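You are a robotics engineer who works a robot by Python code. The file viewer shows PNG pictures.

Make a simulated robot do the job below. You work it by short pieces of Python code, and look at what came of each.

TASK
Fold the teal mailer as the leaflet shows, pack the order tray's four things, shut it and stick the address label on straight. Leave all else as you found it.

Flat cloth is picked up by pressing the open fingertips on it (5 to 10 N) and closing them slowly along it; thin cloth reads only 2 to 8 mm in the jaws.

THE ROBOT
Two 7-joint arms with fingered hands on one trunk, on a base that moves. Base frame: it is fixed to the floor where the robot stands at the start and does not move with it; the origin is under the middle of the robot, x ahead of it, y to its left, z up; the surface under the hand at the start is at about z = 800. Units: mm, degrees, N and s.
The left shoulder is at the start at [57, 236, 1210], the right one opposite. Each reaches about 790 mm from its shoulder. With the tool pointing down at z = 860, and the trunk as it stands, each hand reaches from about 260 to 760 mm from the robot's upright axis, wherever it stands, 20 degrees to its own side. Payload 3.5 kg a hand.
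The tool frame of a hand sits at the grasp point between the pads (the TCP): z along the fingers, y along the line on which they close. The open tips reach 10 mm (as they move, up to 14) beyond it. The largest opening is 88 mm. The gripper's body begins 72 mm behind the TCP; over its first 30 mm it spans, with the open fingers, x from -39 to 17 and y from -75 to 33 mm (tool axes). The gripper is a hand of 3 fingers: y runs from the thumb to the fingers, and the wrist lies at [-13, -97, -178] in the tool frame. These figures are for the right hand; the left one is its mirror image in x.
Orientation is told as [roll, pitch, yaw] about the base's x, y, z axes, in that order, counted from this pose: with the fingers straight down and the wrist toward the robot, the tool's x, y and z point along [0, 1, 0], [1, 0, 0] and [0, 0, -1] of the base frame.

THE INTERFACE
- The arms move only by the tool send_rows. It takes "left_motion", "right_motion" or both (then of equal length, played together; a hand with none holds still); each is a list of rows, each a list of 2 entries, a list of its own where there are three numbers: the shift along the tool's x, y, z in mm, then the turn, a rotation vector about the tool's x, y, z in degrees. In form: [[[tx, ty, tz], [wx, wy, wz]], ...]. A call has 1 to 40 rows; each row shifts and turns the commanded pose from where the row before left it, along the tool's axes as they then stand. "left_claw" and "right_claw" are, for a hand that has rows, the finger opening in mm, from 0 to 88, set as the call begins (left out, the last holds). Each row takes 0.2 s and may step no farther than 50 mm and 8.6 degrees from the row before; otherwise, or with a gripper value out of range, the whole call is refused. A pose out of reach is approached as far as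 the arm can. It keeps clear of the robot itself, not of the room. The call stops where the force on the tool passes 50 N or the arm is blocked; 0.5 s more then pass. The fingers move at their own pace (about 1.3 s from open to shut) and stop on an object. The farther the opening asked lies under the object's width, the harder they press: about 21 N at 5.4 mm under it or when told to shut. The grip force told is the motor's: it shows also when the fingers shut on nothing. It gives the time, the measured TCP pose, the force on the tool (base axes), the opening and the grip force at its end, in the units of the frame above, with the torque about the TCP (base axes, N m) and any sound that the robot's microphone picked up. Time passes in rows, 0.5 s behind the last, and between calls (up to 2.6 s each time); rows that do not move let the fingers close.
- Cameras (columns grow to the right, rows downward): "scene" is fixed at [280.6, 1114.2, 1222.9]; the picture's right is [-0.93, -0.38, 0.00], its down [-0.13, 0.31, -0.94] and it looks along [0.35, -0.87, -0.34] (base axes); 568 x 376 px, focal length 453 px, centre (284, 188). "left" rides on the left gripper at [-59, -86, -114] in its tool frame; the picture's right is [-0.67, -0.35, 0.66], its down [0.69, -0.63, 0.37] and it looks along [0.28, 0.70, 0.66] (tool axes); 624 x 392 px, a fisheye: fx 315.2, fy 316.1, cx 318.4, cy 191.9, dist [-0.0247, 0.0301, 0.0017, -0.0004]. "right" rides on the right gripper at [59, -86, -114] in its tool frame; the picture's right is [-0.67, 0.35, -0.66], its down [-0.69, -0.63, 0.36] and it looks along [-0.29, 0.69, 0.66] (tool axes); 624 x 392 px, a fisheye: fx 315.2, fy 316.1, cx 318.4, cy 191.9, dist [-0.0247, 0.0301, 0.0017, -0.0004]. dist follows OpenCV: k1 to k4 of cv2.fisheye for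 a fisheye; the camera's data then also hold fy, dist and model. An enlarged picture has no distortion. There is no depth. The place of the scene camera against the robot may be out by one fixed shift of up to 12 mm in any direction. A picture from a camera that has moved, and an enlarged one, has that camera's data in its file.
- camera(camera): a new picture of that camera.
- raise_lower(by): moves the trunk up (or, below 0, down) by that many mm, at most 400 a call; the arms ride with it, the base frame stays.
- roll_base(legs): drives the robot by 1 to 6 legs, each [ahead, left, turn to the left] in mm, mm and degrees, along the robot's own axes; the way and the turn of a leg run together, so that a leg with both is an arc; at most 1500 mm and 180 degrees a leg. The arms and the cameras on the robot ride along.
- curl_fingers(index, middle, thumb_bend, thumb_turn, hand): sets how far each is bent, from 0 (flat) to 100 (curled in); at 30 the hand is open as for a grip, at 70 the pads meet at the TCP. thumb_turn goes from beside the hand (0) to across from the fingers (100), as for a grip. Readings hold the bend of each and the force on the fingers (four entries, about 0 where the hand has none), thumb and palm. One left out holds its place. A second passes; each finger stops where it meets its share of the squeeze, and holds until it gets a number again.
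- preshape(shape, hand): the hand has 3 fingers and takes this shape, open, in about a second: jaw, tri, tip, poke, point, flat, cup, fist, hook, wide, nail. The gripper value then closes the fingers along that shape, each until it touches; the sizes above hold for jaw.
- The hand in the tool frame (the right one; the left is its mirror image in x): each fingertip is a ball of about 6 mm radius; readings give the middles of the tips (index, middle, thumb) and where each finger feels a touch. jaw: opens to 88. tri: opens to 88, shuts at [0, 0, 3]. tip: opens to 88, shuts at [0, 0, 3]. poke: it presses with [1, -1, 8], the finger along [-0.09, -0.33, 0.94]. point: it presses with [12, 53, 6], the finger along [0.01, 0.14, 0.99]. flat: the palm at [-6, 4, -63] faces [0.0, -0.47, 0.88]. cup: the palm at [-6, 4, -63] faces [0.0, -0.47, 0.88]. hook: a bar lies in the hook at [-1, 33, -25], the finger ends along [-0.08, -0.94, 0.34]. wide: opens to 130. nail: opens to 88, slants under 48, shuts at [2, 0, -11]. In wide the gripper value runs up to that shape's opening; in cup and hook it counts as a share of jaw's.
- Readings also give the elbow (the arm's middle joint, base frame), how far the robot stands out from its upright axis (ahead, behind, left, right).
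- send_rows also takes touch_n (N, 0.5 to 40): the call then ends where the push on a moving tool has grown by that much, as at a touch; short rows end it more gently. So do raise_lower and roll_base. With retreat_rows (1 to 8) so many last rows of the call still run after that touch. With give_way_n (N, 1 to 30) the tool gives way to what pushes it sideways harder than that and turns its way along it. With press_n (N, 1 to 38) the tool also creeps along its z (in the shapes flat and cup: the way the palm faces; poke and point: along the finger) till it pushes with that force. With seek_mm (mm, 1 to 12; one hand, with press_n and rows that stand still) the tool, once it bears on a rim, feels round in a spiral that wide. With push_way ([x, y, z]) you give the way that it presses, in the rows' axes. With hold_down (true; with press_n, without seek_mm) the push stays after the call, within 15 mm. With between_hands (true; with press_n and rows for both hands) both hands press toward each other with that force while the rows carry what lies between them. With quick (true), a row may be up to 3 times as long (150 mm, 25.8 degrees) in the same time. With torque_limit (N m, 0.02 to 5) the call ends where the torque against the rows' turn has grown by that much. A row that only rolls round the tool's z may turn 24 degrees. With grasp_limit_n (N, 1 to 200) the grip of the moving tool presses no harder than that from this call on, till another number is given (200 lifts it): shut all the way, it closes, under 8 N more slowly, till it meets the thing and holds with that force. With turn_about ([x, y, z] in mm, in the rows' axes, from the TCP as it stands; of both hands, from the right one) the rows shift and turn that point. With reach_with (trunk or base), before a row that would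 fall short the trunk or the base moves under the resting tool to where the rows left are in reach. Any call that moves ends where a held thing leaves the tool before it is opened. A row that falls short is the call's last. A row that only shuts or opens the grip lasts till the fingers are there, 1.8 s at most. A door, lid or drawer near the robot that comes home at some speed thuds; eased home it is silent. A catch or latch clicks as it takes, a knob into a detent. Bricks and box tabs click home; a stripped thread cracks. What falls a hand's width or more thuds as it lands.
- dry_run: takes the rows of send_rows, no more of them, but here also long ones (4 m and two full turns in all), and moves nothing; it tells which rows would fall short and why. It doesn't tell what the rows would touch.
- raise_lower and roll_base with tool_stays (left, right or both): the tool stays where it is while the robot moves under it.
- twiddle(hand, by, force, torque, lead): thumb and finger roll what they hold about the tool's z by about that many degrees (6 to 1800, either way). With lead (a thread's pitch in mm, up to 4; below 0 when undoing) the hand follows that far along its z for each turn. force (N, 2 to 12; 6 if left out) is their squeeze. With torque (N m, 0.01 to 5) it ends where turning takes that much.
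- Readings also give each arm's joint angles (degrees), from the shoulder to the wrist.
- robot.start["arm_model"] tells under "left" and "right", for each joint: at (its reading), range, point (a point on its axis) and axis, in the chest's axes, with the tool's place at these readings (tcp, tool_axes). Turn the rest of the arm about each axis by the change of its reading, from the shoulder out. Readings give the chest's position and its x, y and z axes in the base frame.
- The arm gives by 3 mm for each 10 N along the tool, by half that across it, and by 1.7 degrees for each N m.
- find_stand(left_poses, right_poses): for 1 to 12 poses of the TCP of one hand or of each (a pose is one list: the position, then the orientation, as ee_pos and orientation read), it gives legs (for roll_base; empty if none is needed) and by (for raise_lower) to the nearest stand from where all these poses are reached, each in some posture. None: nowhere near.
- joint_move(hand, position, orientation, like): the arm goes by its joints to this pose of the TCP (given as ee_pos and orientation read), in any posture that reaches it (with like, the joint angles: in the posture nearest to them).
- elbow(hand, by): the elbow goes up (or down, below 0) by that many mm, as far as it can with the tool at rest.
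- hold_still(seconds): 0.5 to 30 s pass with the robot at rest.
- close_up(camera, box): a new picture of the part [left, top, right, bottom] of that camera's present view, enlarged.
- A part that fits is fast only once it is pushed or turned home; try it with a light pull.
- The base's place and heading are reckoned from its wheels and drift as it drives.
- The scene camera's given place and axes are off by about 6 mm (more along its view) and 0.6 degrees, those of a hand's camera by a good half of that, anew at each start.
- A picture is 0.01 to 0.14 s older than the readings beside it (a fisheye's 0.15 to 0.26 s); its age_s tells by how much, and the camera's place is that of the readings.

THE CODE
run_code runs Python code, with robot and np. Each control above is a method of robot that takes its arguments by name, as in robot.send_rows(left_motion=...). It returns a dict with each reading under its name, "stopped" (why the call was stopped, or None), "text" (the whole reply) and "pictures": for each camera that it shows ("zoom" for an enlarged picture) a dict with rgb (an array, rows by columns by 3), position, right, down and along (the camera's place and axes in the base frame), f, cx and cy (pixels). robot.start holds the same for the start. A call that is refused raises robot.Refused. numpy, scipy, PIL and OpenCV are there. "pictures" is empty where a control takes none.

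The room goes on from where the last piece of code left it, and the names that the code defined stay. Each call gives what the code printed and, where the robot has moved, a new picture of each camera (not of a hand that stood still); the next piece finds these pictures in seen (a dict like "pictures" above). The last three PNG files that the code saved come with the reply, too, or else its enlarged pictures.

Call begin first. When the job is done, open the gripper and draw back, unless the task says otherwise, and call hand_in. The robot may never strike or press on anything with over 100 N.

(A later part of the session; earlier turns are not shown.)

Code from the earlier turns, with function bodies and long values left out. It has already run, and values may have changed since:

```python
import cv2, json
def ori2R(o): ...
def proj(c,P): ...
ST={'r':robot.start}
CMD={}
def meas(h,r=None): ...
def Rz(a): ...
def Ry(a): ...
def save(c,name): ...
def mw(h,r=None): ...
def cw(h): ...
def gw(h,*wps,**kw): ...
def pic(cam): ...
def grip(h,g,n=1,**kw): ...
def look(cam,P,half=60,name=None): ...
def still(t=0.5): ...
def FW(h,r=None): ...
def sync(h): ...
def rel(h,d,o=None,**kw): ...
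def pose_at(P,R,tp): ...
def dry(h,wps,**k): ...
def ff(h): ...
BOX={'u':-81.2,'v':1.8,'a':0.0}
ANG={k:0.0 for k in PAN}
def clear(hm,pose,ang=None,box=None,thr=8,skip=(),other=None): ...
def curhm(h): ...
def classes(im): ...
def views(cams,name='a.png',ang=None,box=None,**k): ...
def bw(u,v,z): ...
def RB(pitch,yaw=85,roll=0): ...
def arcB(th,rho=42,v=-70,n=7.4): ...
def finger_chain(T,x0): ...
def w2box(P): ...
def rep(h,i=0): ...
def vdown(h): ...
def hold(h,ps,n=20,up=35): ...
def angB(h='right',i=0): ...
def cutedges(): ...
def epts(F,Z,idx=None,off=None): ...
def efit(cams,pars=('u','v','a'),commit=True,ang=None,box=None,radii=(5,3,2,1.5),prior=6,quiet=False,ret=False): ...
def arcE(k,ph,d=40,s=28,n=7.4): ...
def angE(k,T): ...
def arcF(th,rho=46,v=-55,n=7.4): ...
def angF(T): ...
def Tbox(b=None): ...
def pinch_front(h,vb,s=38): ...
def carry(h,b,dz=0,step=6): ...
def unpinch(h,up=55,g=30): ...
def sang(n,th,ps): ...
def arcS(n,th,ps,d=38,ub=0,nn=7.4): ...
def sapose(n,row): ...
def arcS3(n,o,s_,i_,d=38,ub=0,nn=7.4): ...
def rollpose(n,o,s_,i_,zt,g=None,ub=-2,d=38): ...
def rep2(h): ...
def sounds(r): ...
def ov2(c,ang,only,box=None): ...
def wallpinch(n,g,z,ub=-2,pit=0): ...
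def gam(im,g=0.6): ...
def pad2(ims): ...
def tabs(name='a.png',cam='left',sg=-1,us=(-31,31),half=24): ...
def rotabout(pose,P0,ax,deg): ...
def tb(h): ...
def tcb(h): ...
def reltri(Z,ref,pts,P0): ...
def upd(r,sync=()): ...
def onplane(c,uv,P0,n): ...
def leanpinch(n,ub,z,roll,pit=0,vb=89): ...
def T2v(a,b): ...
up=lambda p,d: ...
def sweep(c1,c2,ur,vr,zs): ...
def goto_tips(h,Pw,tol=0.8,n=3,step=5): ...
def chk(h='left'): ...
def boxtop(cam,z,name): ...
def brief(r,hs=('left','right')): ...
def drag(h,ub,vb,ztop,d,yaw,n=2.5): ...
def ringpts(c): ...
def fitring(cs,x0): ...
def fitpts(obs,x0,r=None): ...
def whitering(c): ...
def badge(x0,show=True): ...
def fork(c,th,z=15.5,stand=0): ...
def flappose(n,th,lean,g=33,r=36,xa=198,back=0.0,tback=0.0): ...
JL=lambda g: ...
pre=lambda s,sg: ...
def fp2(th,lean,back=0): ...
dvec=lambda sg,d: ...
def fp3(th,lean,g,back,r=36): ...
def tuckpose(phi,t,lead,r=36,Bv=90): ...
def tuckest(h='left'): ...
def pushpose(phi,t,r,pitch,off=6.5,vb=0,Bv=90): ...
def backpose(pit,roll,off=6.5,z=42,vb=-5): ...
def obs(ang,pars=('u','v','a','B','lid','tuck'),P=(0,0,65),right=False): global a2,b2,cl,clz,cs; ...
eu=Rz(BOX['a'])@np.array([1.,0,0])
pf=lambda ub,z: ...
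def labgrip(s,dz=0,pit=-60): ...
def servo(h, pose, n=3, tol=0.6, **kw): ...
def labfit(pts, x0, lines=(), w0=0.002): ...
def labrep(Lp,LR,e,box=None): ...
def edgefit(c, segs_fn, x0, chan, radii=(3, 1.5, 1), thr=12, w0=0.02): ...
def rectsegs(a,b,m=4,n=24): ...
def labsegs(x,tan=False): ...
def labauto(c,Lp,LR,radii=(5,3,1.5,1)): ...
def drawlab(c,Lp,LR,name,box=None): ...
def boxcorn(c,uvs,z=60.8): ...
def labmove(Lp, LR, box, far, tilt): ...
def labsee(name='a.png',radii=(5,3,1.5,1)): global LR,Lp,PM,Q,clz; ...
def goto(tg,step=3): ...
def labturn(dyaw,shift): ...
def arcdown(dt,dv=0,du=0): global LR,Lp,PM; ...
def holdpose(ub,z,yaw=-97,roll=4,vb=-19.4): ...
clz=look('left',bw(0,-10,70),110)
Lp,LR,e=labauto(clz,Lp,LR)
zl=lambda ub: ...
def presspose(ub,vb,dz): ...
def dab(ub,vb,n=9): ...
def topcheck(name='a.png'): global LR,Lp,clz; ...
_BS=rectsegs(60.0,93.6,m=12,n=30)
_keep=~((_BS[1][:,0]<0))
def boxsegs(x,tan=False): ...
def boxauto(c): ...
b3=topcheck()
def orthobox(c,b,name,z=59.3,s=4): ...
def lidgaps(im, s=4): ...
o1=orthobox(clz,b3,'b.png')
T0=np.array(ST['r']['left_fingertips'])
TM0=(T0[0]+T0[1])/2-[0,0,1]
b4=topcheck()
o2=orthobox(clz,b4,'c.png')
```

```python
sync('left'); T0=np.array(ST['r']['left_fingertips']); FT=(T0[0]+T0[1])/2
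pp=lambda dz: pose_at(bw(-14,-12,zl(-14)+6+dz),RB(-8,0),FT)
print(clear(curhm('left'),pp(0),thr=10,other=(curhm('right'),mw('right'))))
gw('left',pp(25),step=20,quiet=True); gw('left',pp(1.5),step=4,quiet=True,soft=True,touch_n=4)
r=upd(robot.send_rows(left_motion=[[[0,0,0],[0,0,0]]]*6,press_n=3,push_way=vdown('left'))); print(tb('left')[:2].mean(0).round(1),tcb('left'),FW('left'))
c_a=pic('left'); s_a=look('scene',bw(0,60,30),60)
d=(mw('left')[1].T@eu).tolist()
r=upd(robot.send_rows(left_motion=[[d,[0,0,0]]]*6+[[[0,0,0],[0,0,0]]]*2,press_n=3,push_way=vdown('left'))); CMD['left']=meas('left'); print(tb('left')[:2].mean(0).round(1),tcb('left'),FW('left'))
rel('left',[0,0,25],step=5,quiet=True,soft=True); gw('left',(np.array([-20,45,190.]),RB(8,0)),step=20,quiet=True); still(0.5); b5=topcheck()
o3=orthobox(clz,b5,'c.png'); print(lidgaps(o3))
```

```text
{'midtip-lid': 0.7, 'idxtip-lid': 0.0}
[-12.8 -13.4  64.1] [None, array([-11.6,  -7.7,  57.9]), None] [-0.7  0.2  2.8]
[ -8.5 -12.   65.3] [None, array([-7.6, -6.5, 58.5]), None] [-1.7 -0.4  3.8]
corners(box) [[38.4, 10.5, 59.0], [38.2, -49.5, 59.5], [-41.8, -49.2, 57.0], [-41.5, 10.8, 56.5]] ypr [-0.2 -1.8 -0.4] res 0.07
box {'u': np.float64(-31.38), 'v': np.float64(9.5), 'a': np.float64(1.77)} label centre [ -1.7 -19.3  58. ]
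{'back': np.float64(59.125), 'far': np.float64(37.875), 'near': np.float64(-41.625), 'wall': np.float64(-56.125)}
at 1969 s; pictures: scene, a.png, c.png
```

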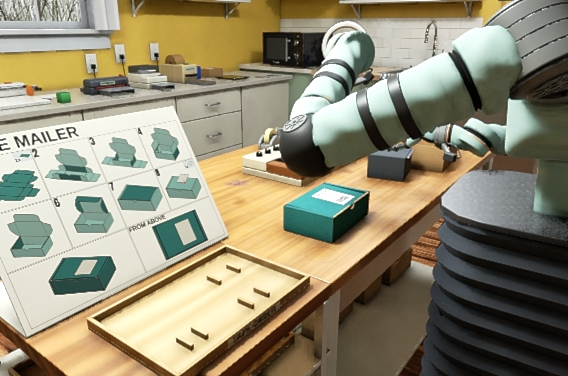

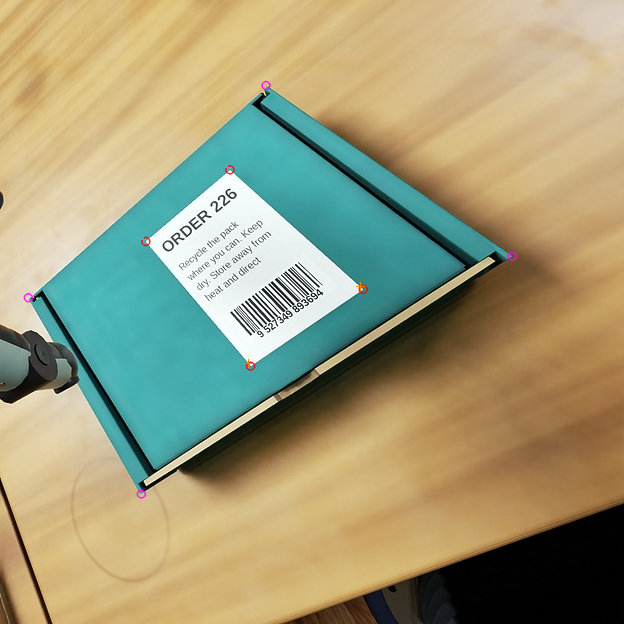

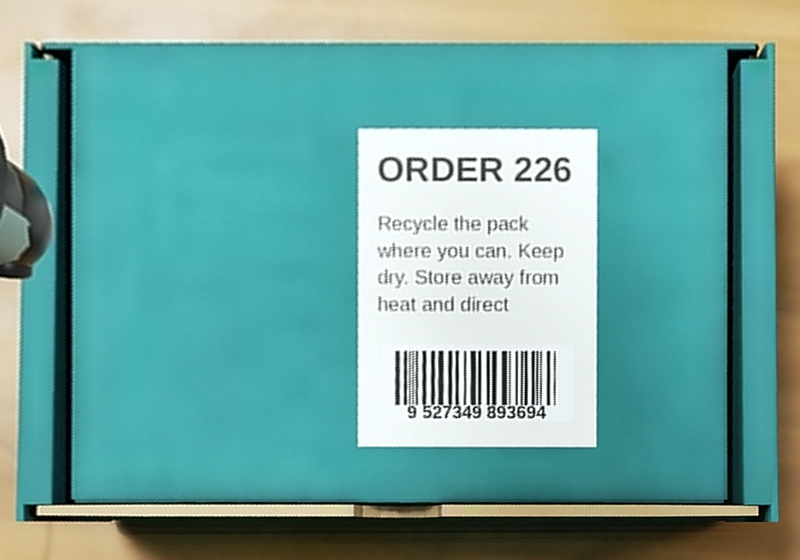

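```python
def stroke(vb,u0=-36,u1=32,n=6):
    pp=lambda ub,dz: pose_at(bw(ub,vb,zl(ub)+6+dz),RB(7,0),FT)
    gw('left',pp(u0,12),step=15,quiet=True,soft=True); gw('left',pp(u0,2),step=4,quiet=True,soft=True)
    pw=vdown('left'); upd(robot.send_rows(left_motion=[[[0,0,0],[0,0,0]]]*5,press_n=n,push_way=pw)); s=tb('left')[:2].mean(0).round(1)
    k=int(np.ceil((u1-u0)/4)); d=(mw('left')[1].T@(eu+[0,0,0.035])*(u1-u0)/k).tolist()
    r=upd(robot.send_rows(left_motion=[[d,[0,0,0]]]*k+[[[0,0,0],[0,0,0]]]*2,press_n=n,push_way=pw)); CMD['left']=meas('left')
    print(vb,s,'->',tb('left')[:2].mean(0).round(1),ff('left'),FW('left'),r['stopped'])
    gw('left',pp(u1,12),step=5,quiet=True,soft=True)
gw('left',pose_at(bw(-36,-19,110),RB(7,0),FT),step=20,quiet=True)
stroke(-19)
rel('left',[0,0,25],step=10,quiet=True,soft=True); gw('left',(np.array([-20,45,190.]),RB(8,0)),step=20,quiet=True); still(0.5); b5=topcheck()
o3=orthobox(clz,b5,'c.png'); print(lidgaps(o3))
```

```text
-19 [-35.2 -20.   64.6] -> [ 32.6 -20.9  66.6] [0.  6.6 0. ] [-1.9 -1.   6. ] None
corners(box) [[37.9, 10.8, 60.4], [37.7, -49.2, 60.7], [-42.2, -49.0, 57.8], [-42.0, 11.0, 57.5]] ypr [-0.2 -2.1 -0.3] res 0.07
box {'u': np.float64(-29.68), 'v': np.float64(10.38), 'a': np.float64(1.86)} label centre [ -2.2 -19.1  59.1]
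{'back': np.float64(59.125), 'far': np.float64(37.875), 'near': np.float64(-42.125), 'wall': np.float64(-56.625)}
at 1982 s; pictures: scene, a.png, c.png
```

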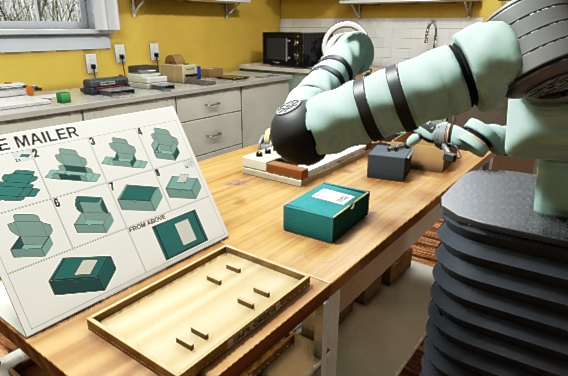

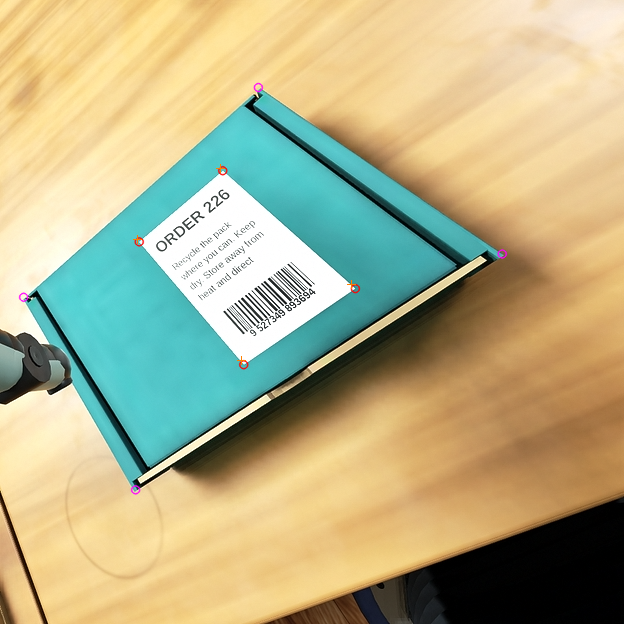

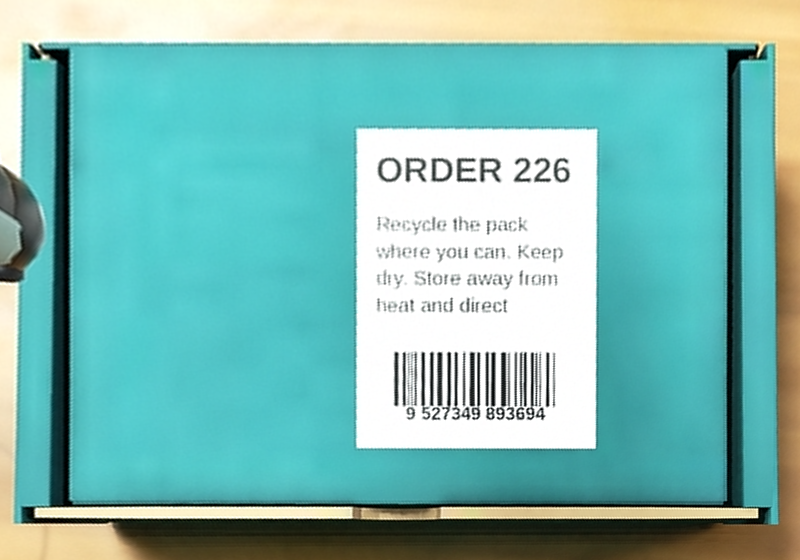

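```python
BOX.update(u=-29.5,v=10.4,a=1.9)
gw('left',pose_at(bw(-36,-2,110),RB(7,0),FT),step=20,quiet=True)
for vb in (-2,-11,-29,-39,-49): stroke(vb,u0=-37,u1=32,n=9)
rel('left',[0,0,25],step=10,quiet=True,soft=True); gw('left',(np.array([-20,45,190.]),RB(8,0)),step=20,quiet=True); still(0.5); b5=topcheck()
o3=orthobox(clz,b5,'c.png'); print(lidgaps(o3)); save(look('scene',bw(0,0,35),85),'b.png')
```

```text
-2 [-35.6  -0.3  62.9] -> [32.9 -1.5 65.9] [3.  5.9 0. ] [-4.2 -0.2  9.5] None
-11 [-34.3 -10.   63.4] -> [ 34.4 -12.   65.8] [1.5 6.6 0. ] [-3.  -0.2  8.8] None
-29 [-34.6 -29.7  62.9] -> [ 32.6 -28.9  67.1] [1.2 8.8 0.1] [-3.6 -0.2  9.5] None
-39 [-35.8 -39.1  63.5] -> [ 31.7 -39.2  66.5] [0.  9.3 0. ] [-3.3  0.4  9.4] None
-49 [-33.9 -49.5  61.8] -> [ 33.3 -51.4  67.5] [0.  9.9 0. ] [-4.1 -0.5  9.7] None
corners(box) [[38.0, 10.7, 60.2], [37.9, -49.3, 60.1], [-42.1, -49.1, 57.2], [-41.9, 10.9, 57.3]] ypr [-0.1 -2.1  0.1] res 0.07
box {'u': np.float64(-25.74), 'v': np.float64(9.86), 'a': np.float64(1.88)} label centre [ -2.  -19.2  58.7]
{'back': np.float64(59.125), 'far': np.float64(37.875), 'near': np.float64(-42.125), 'wall': np.float64(-60.875)}
at 2032 s; pictures: scene, left, a.png, c.png, b.png
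```

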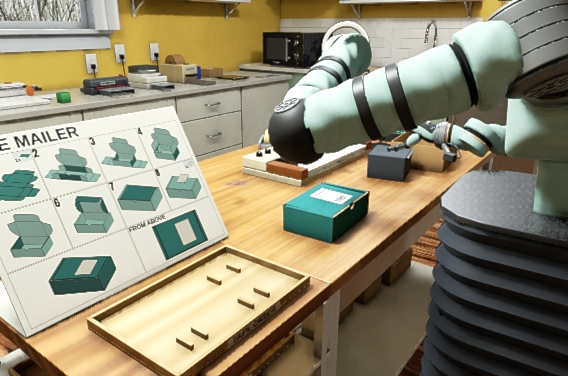

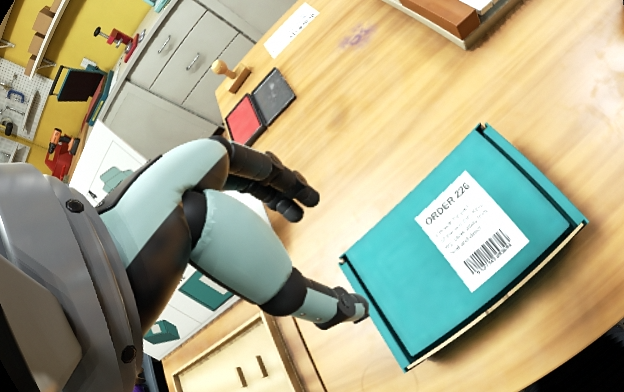

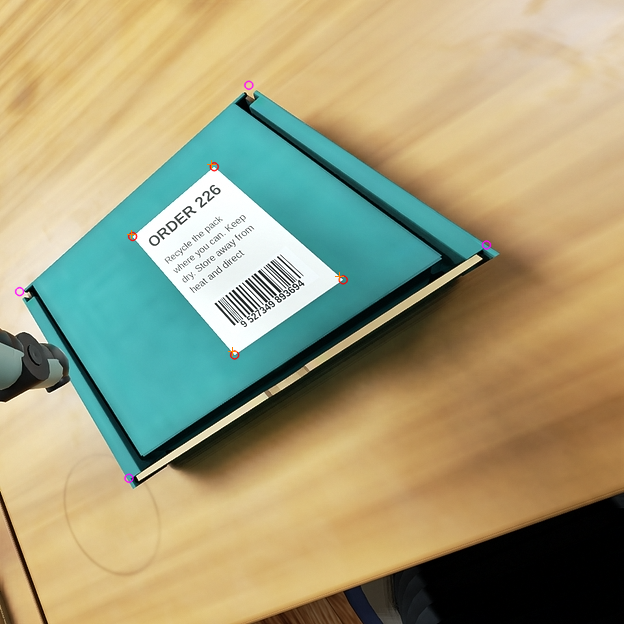

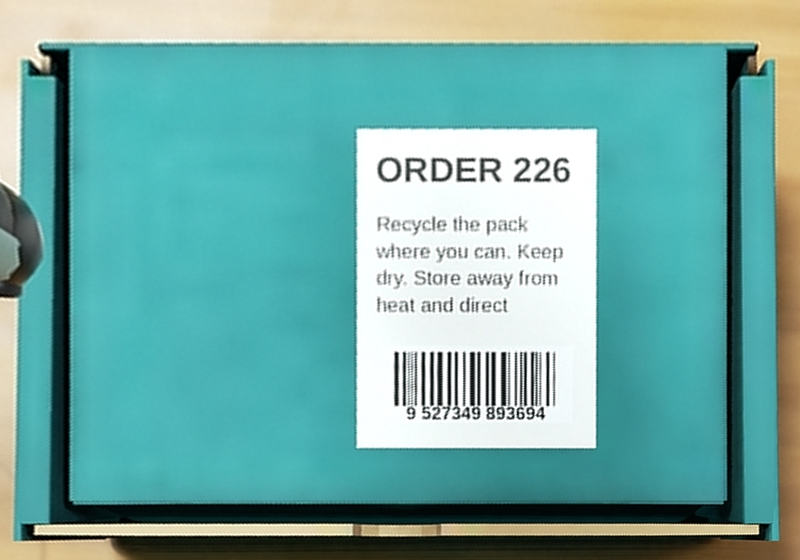

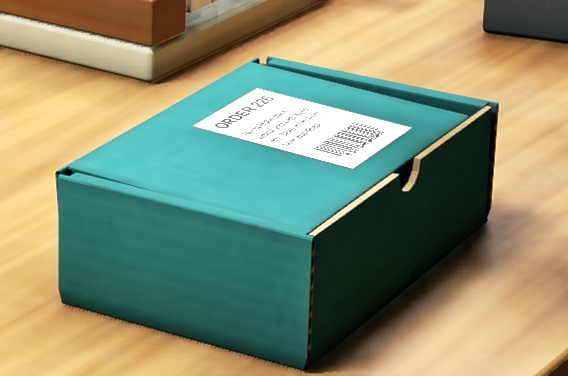

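```python
def stroke2(vb,u0,u1,n):
    pp=lambda ub,dz: pose_at(bw(ub,vb,zl(ub)+6+dz),RB(7,0),FT)
    gw('left',pp(u0,12),step=15,quiet=True,soft=True); gw('left',pp(u0,2),step=4,quiet=True,soft=True)
    pw=vdown('left'); upd(robot.send_rows(left_motion=[[[0,0,0],[0,0,0]]]*5,press_n=n,push_way=pw)); s=tb('left')[:2].mean(0).round(1)
    k=int(np.ceil(abs(u1-u0)/2)); d=(mw('left')[1].T@(eu+[0,0,0.035])*(u1-u0)/k).tolist()
    r=upd(robot.send_rows(left_motion=[[d,[0,0,0]]]*k+[[[0,0,0],[0,0,0]]]*10,press_n=n,push_way=pw)); CMD['left']=meas('left')
    print(vb,s,'->',tb('left')[:2].mean(0).round(1),ff('left'),FW('left'),r['stopped'])
    gw('left',pp(u1,12),step=5,quiet=True,soft=True)
gw('left',pose_at(bw(25,-5,110),RB(7,0),FT),step=20,quiet=True)
stroke2(-5,25,0,9)
rel('left',[0,0,25],step=10,quiet=True,soft=True); gw('left',(np.array([-20,45,190.]),RB(8,0)),step=20,quiet=True); still(2); b5=topcheck()
o3=orthobox(clz,b5,'c.png'); print(lidgaps(o3)); save(look('scene',bw(0,0,35),85),'b.png')
```

```text
-5 [26.9 -4.7 66.2] -> [ 3.2 -3.9 65.4] [6.8 1.  0. ] [ 2.7 -0.1  9.3] None
corners(box) [[37.8, 9.7, 60.8], [37.8, -50.3, 60.1], [-42.1, -50.2, 57.1], [-42.1, 9.8, 57.8]] ypr [-0.  -2.2  0.7] res 0.08
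box {'u': np.float64(-26.25), 'v': np.float64(12.72), 'a': np.float64(1.75)} label centre [ -2.1 -20.3  58.9]
{'back': np.float64(59.125), 'far': np.float64(37.875), 'near': np.float64(-42.125), 'wall': np.float64(-60.875)}
at 2047 s; pictures: scene, left, a.png, c.png, b.png
```

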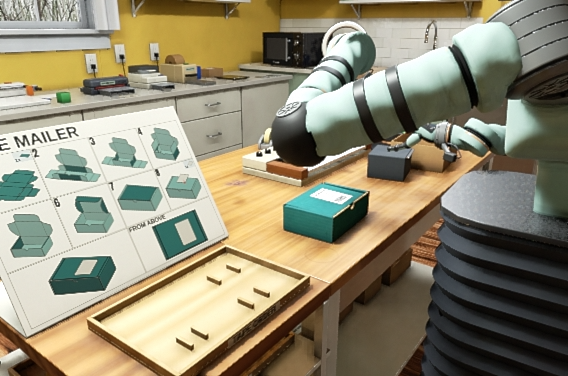

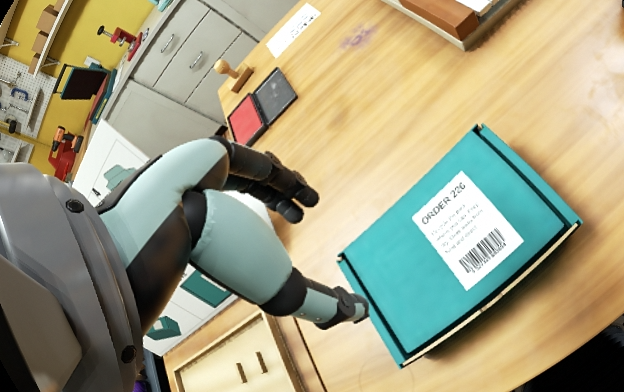

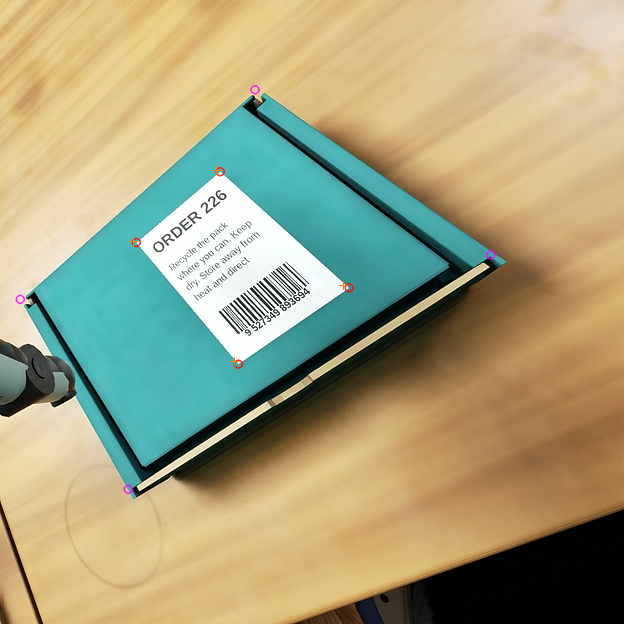

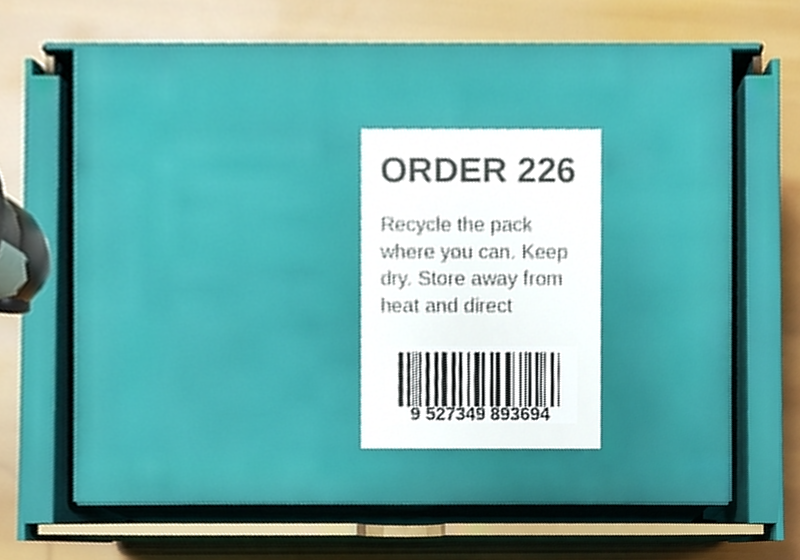

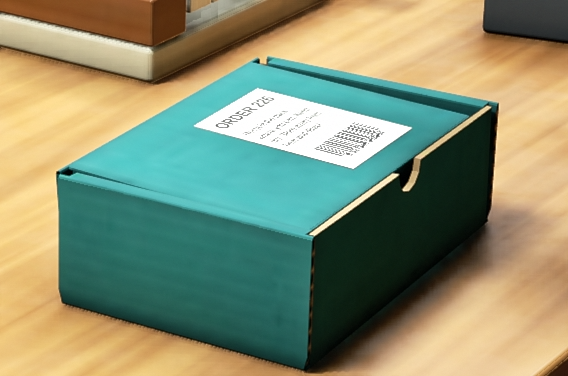

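```python
bb=boxcorn(clz,[(27,307),(264,93),(506,262),(133,498)]); print(bb)
BOX.update(u=bb['u']+0.8,v=bb['v']-0.5,a=bb['a']); ANG.update(B=87,lid=95,tuck=83,F=90)
grip('right',50,5,grasp_limit_n=20); sync('right'); TR=np.array(ST['r']['right_fingertips']); HMR=curhm('right'); print(TR)
sb,_=backpose(-8,-13,off=22,z=44); sb0,_=backpose(-8,-13,off=25,z=48,vb=-130)
WR=[(np.array([-40,-190,125.]),RB(-30,45,0)),(np.array([0,-175,95.]),RB(-12,90,0)),(np.array([50,-165,70.]),sb[1]),sb0,sb]
for w in WR: print(clear(HMR,w,thr=14,other=(curhm('left'),mw('left'))))
r=dry('right',WR)
if 'fall short' not in r['text']:
    gw('right',*WR[:4],step=20,astep=5); gw('right',WR[4],step=10,touch_n=2.5); still(0.5); print(tb('right'))
```

```text
{'u': -31.458312771584197, 'v': 11.629324266673756, 'a': 1.8404037898946752}
[[  5.   30.1   3. ]
 [ -9.2  30.1   3.6]
 [ -0.3 -30.8   2.6]]
{}
{}
{}
{}
{'idxtip-B': 13.5, 'thumbtip-B': 13.9}
23 every row is in reach
right fingertips at the last pose, as now bent (base frame): [[620.0, 188.0, 849.0], [635.0, 184.0, 846.0], [609.0, 128.0, 841.0]]
t=2054.7 r: p=[  61.  -115.9   49.8] o=[13.4 -7.3 87.2] F=[ 0.2 -0.4 -0.1] gap=47.8 ff=[0.1, 0.0, 0.0, 0.0, 0.0, 0.1]
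t=2060.1 r: p=[54.2 10.5 46.3] o=[13.2 -7.2 87.2] F=[-0.5  0.2  0.3] gap=47.8 ff=[0.0, 0.0, 0.0, 0.1, 0.0, 0.0]
[[ 81.9  27.2  48.6]
 [ 95.6  26.6  44.8]
 [ 82.2 -33.3  40. ]]
at 2061 s; pictures: scene, right
```

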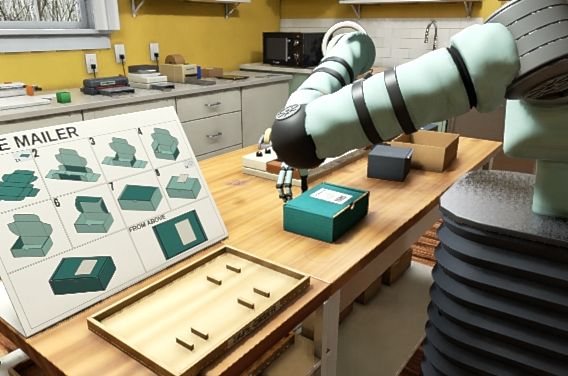

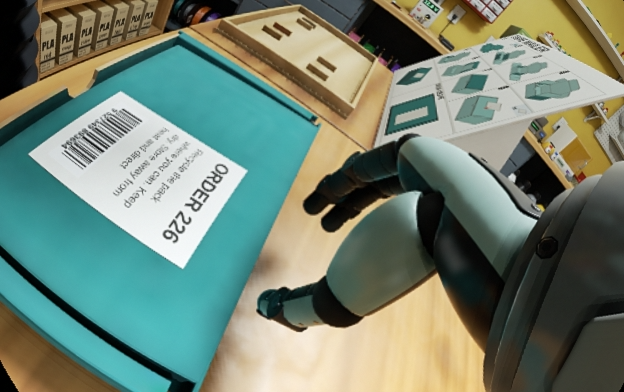

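```python
grip('left',80,5); sync('left'); TH=np.array(ST['r']['left_fingertips'][2]); HML=curhm('left')
pf=lambda ub,z: pose_at(bw(ub,-2,z),RB(-28,0),TH)
ok=True
for w in (pf(-84,85),pf(-84,30),pf(-67,30)): print(clear(HML,w,thr=10,other=(curhm('right'),mw('right'))))
r=dry('left',[pf(-84,85),pf(-84,30),pf(-67,30)])
assert 'fall short' not in r['text']
gw('left',pf(-84,85),step=15,astep=4); gw('left',pf(-84,30),step=6,touch_n=3); gw('left',pf(-71,30),step=4,quiet=True); servo('left',pf(-67.5,30),n=2); print(tb('left'),ff('left'))
rel('right',-eu*10,step=4,quiet=True); still(0.5); print(tb('right')[[0,2]].round(1).tolist(),ff('right'))
def seeback(name='a.png'):
    c=look('right',bw(60,-88,60),22); return c
for i in range(4):
    rel('right',-eu*1.7,quiet=True,soft=True); still(0.5); print('R',tb('right')[[0,2],0].round(1),ff('right'),FW('right'),'L',tb('left')[2].round(1),ff('left'))
save(look('scene',bw(40,60,45),55),'a.png'); save(gam(pic('right')['rgb'],0.8),'b.png')
```

```text
{}
{'midtip-lid': 7.2, 'idxtip-lid': 8.1}
{'thumb-F': 7.3, 'thumbtip-F': 0.5, 'midtip-lid': 6.6, 'idxtip-lid': 7.5, 'thumbtip-tuck': 7.0}
9 every row is in reach
left fingertips at the last pose, as now bent (base frame): [[550.0, 168.0, 871.0], [553.0, 182.0, 870.0], [470.0, 189.0, 828.0]]
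t=2065.6 l: p=[-75.5   9.5 106.1] o=[  0.2 -27.9   1.7] F=[-0.7  0.3  0. ] gap=80.3 ff=[0.0, 0.1, 0.0, 0.0, 0.0, 0.0]
t=2068.2 l: p=[-74.4   8.3  52.1] o=[  0.2 -27.9   1.7] F=[ 0.6  0.1 -0.5] gap=80.3 ff=[0.0, 0.1, 0.1, 0.1, 0.0, 0.0]
servo err [-0.1 -0.6  1.5] [0.3 0.  0.1]
[[ 14.7  -6.8  70.5]
 [ 15.5   7.9  69.5]
 [-67.4  -1.5  28.5]] [0.  0.  0.1]
[[72.0, 25.5, 49.3], [72.3, -35.1, 40.7]] [0.  0.  0.1]
R [69.7 70. ] [0.2 0.1 0. ] [0.3 0.2 0.2] L [-67.3  -1.4  28.6] [0. 0. 0.]
R [68.2 69. ] [0.2 0.  0.4] [ 0.7  0.2 -0.1] L [-67.3  -1.4  28.5] [0.1 0.1 0. ]
R [66.8 67.6] [0.7 0.  0.5] [ 1.1  0.  -0.2] L [-67.5  -1.5  28.6] [0.  0.  0.7]
R [65.3 65.8] [2.  0.  0.4] [2.4 0.6 0.2] L [-68.3  -1.2  27.5] [0.1 0.  2.3]
at 2077 s; pictures: scene, right, left, a.png, b.png
```

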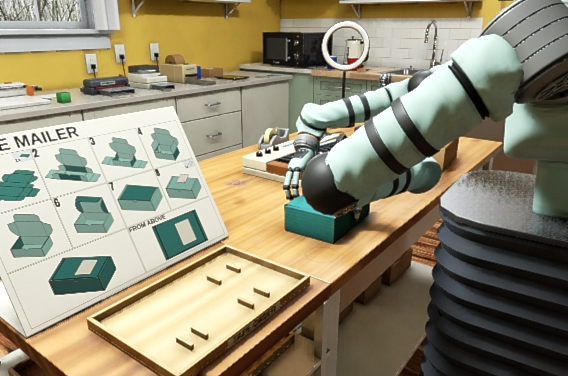

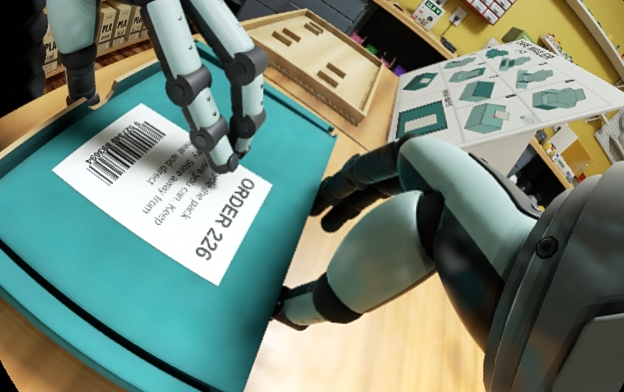

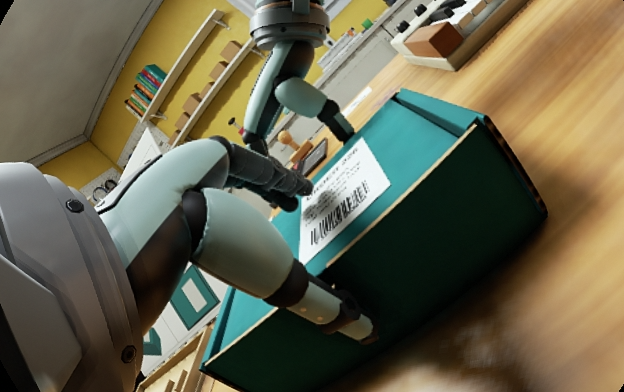

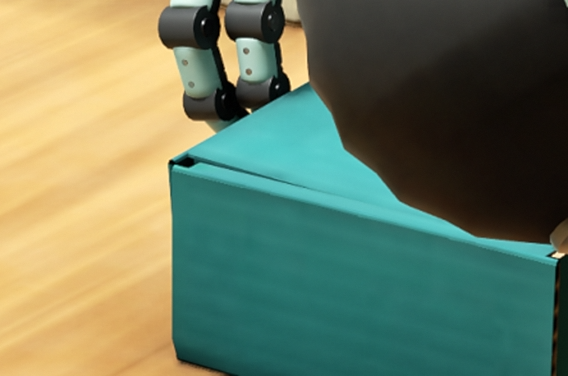

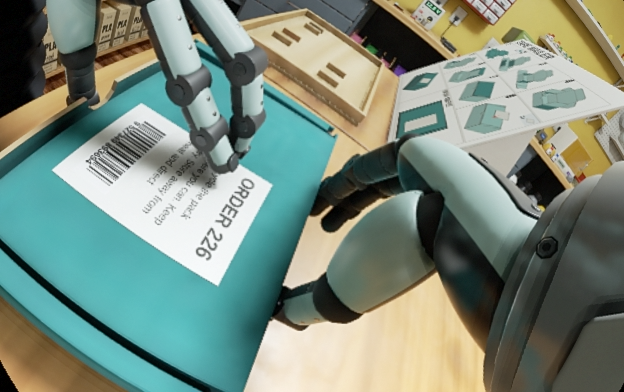

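```python
for i in range(3):
    rel('right',-eu*1.6,quiet=True,soft=True); still(0.5); print('R',tb('right')[[0,2],0].round(1),ff('right'),FW('right'),'L',tb('left')[2].round(1),ff('left'))
    if FW('right')[0]>6: break
save(look('scene',bw(40,60,45),55),'a.png'); save(gam(look('right',bw(20,0,60),90)['rgb'],0.8),'b.png'); save(gam(look('left',bw(-10,-30,55),80)['rgb'],0.8),'c.png')
```

```text
R [63.8 65.3] [1.8 0.1 1.2] [2.8 0.4 0.4] L [-69.   -3.3  28. ] [0.  0.1 3.1]
R [63.  62.9] [2.2 0.  1.8] [3.6 0.7 0.3] L [-68.3  -2.8  28.8] [0.  0.1 4.2]
R [60.  60.3] [2.7 0.  2.2] [ 4.6 -0.   0.1] L [-68.4  -2.6  28.7] [0.1 0.  4.8]
at 2081 s; pictures: scene, right, a.png, b.png, c.png
```

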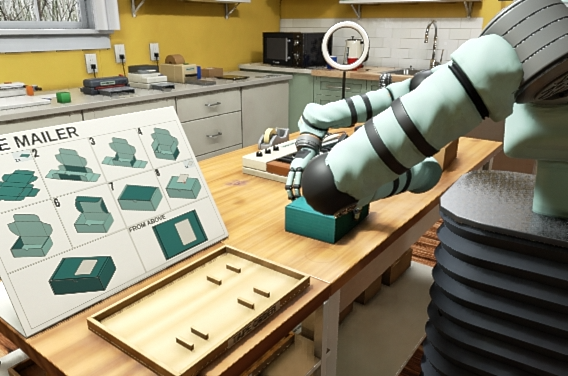

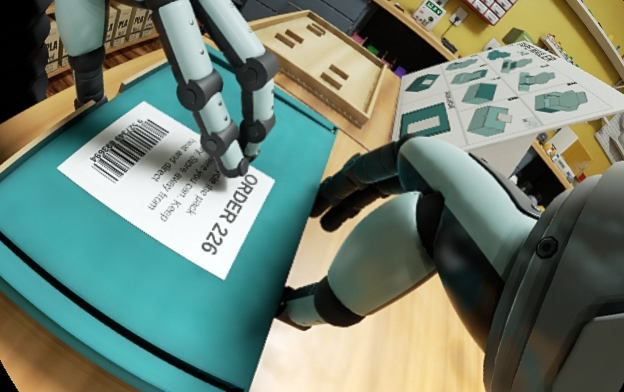

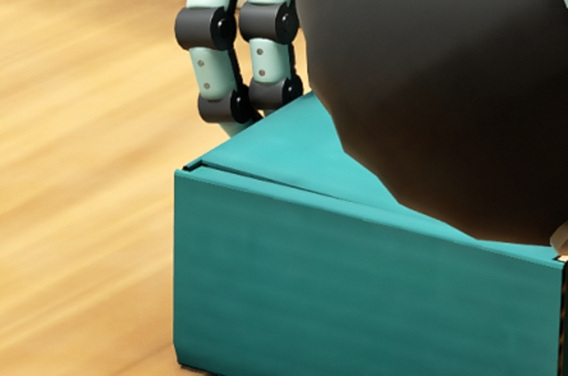

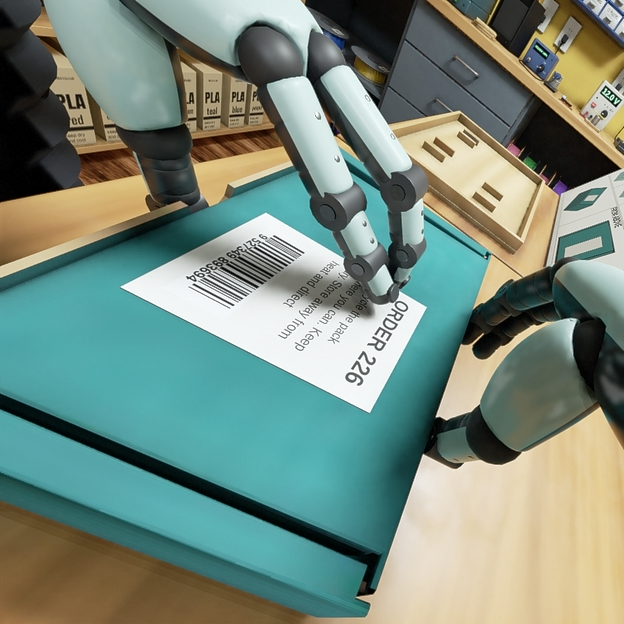

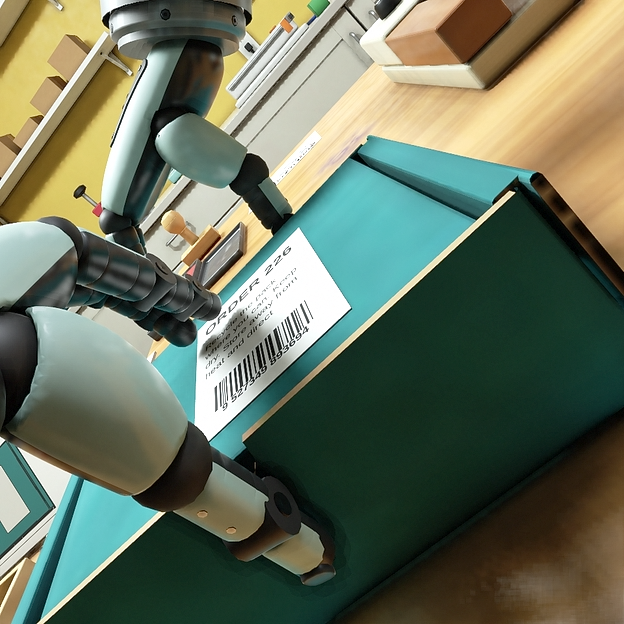

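```python
still(30); still(20); print(ff('right'),ff('left'))
for i in range(4): rel('right',eu*2.5,quiet=True,soft=True)
rel('right',eu*8,step=4,quiet=True,soft=True); print(tb('right')[[0,2]].round(1).tolist(),ff('right'),ff('left'))
gw('left',pf(-86,31),step=5,soft=True,quiet=True); gw('left',pf(-86,100),step=12,quiet=True)
gw('left',(np.array([-20,45,190.]),RB(8,0)),step=20,quiet=True)
p,R=cw('right'); gw('right',(p+[3,-25,50],R),(np.array([10,-170,130.]),ori2R([0,-10,70])),step=20,astep=5,quiet=True)
still(5); b5=topcheck(); o3=orthobox(clz,b5,'c.png'); print(lidgaps(o3)); save(look('scene',bw(0,0,35),85),'b.png')
```

```text
[2.5 0.  2.3] [0.  0.  4.8]
t=2133.4 STOP=stopped in row 1 (right hand): the held thing left the tool; the commanded pose is now the measured one r: p=[41.9  7.8 47.3] o=[13.2 -7.3 87.2] F=[0.  0.4 0.8] gap=48.8 ff=[0.0, 0.0, 0.0, 0.0, 0.0, 0.1]
[[76.5, 25.1, 49.2], [77.2, -36.3, 41.7]] [0.1 0.  0.1] [0.1 0.1 0.7]
corners(box) [[38.4, 10.6, 59.3], [38.2, -49.4, 59.5], [-41.8, -49.1, 56.8], [-41.6, 10.9, 56.6]] ypr [-0.2 -1.9 -0.2] res 0.11
box {'u': np.float64(-30.24), 'v': np.float64(11.93), 'a': np.float64(2.9)} label centre [ -1.7 -19.3  58. ]
{'back': np.float64(59.125), 'far': np.float64(37.875), 'near': np.float64(-41.875), 'wall': np.float64(-56.125)}
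at 2147 s; pictures: scene, right, left, a.png, c.png, b.png
```

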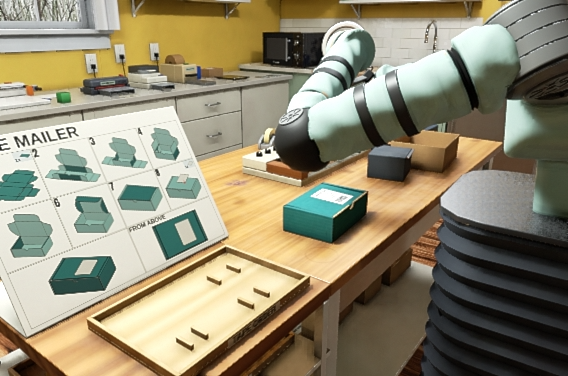

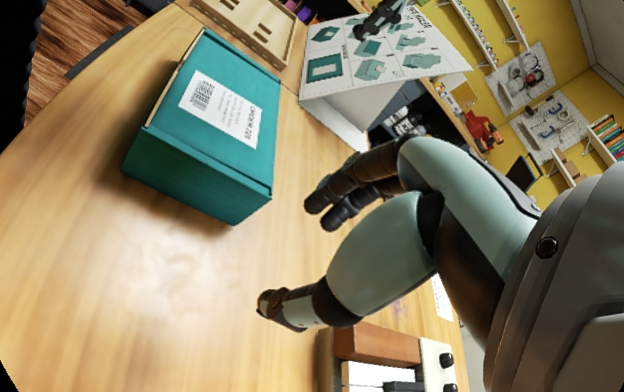

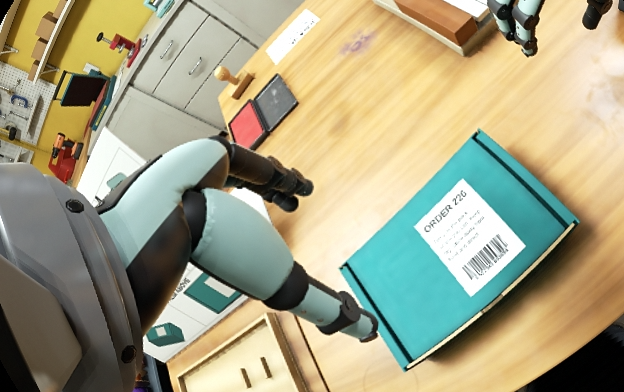

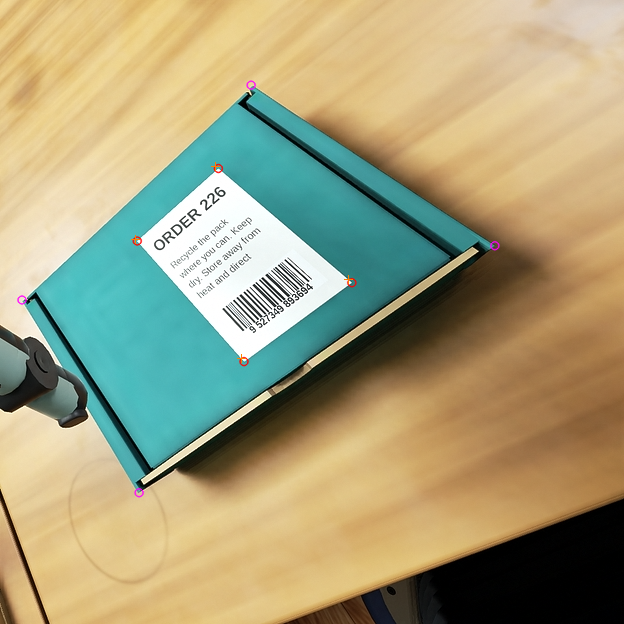

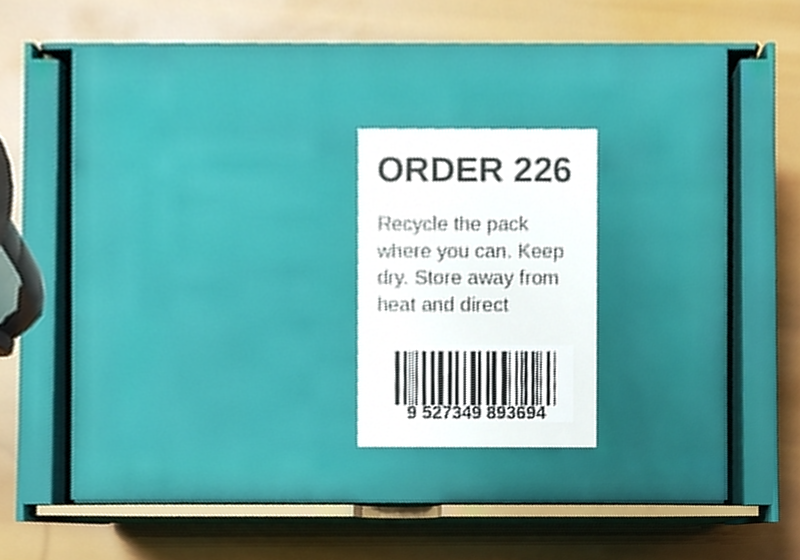

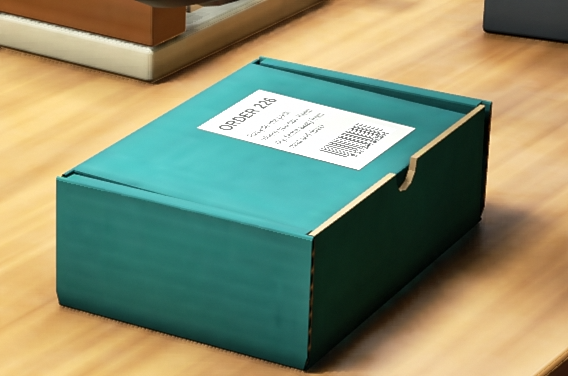

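```python
grip('right',80,4)
WLe=[(np.array([-40,120,260.]),ori2R([0,0,10]))]; WRe=[(np.array([-40,-230,200.]),ori2R([0,-10,30])),(np.array([-50,-260,260.]),ori2R([0,-5,10]))]
ra=dry('left',WLe); rb=dry('right',WRe)
if 'fall short' not in rb['text']: gw('right',*WRe,step=20,astep=5)
if 'fall short' not in ra['text']: gw('left',*WLe,step=20,astep=5)
still(30); still(30)
s0_=robot.start['pictures']['scene']['rgb']; s1_=pic('scene')['rgb']
save(np.hstack([s0_,s1_]),'a.png'); save(look('scene',bw(0,0,35),85),'b.png')
cz=look('left',bw(0,0,60),115); save(cz,'c.png'); b6=boxauto(cz); labrep(*labauto(cz,bw(-1,-19.5,59),Rz(2.9)@Ry(-2)),b6); print(b6); print(ST['r']['text'][-700:])
```

```text
3 every row is in reach
left fingertips at the last pose, as now bent (base frame): [[598.0, 278.0, 1057.0], [599.0, 292.0, 1056.0], [506.0, 288.0, 1058.0]]
9 every row is in reach
right fingertips at the last pose, as now bent (base frame): [[502.0, -79.0, 1060.0], [501.0, -93.0, 1060.0], [409.0, -79.0, 1053.0]]
t=2152.2 r: p=[ -49.  -261.3  261.4] o=[-0.1 -5.2 10.3] F=[-0.6  0.2 -0.1] gap=80.7 ff=[0.0, 0.0, 0.0, 0.0, 0.0, 0.1]
t=2153.8 l: p=[-38.8 120.4 261.9] o=[-0.   0.2  9.6] F=[-0.1 -0.  -0.2] gap=80.3 ff=[0.0, 0.0, 0.1, 0.0, 0.0, 0.1]
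corners(box) [[38.2, 10.4, 59.8], [38.0, -49.6, 59.8], [-42.0, -49.3, 57.0], [-41.8, 10.7, 57.0]] ypr [-0.2 -2.  -0. ] res 0.11
{'u': np.float64(-28.232391892823387), 'v': np.float64(11.98728267064827), 'a': np.float64(2.8348517064060275)}
ight_mean force: [0.03, 0.0, 0.02]
right_torque: [0.02, -0.01, -0.04]
right_finger_gap: 80.7
right_gripper_force: 0.0
right_shape: jaw
right_bend: [33.0, 34.0, 33.0, 98.0]
right_finger forces: [0.0, 0.0, 0.0, 0.0, 0.1, 0.0]
right_fingertips: [[5.0, 46.6, 3.0], [-9.7, 45.9, 3.4], [0.3, -47.1, 2.2]]
right_joint angles: [61.5, 96.4, -52.4, 140.4, 79.9, -70.0, 83.9]
right_elbow: [133.1, -283.0, 1263.7]
trunk travel left (down, up): [-275.0, 180.0]
robot x, y, heading: [105.9, 257.8, -11.9]
stands out: [493.0, 249.0, 463.0, 593.0]
chest position: [103.7, 256.4, 1198.9]
chest axes: [[0.9748, -0.2046, -0.0889], [0.2054, 0.9787, 0.0007], [0.0869, -0.0189, 0.996]]
stops so far: 1, the hardest at 51 N
at 2214 s; pictures: scene, right, left, a.png, b.png, c.png
```

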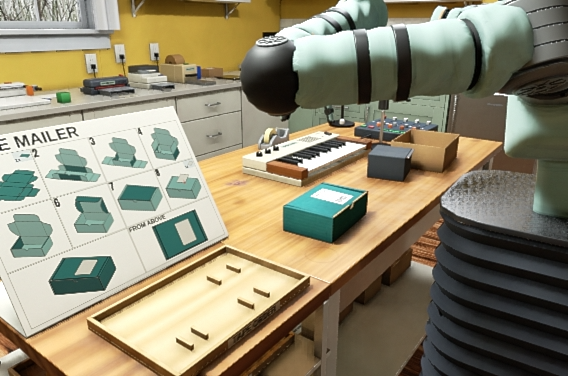

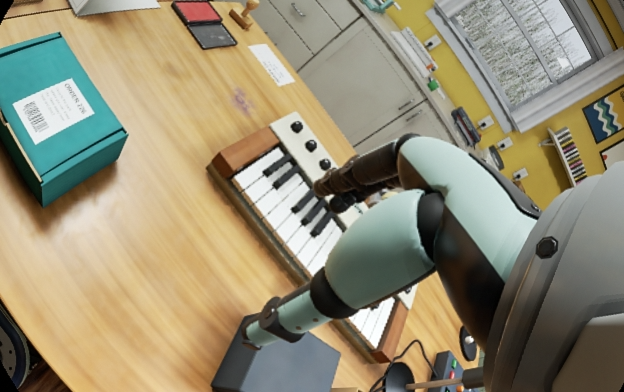

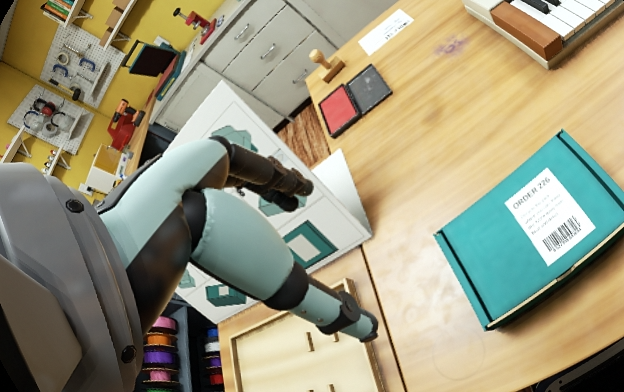

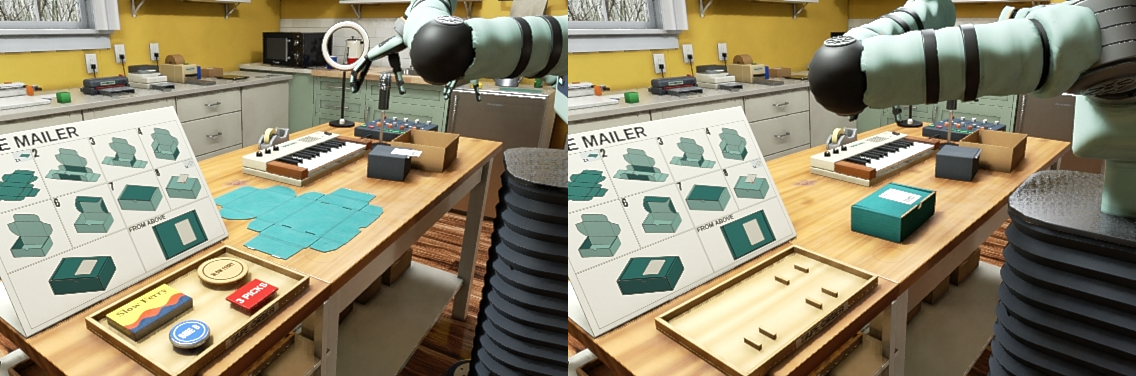

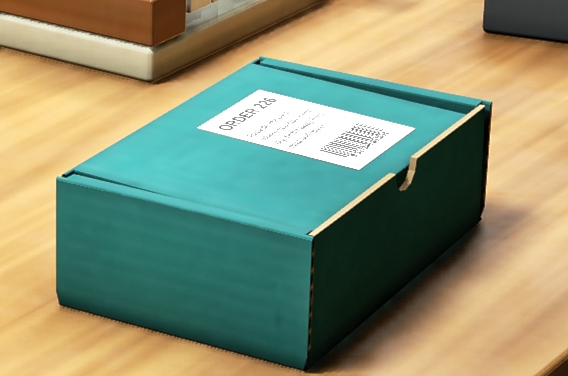

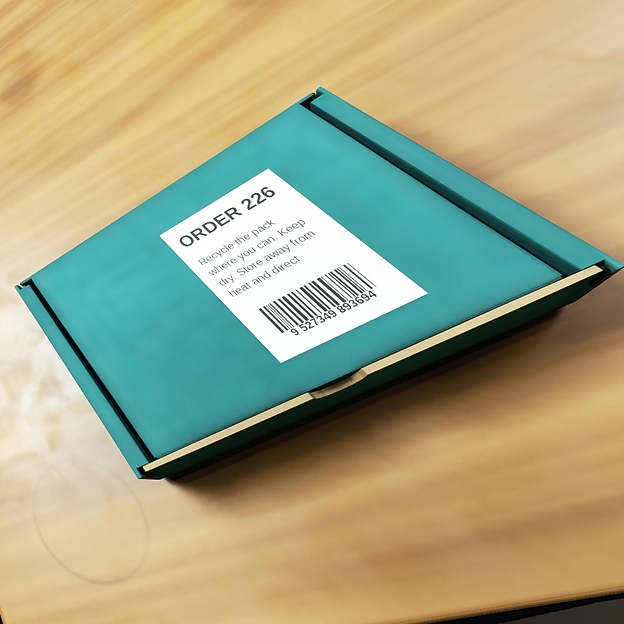

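Request:
hand_in()

```text
Handed in.
```

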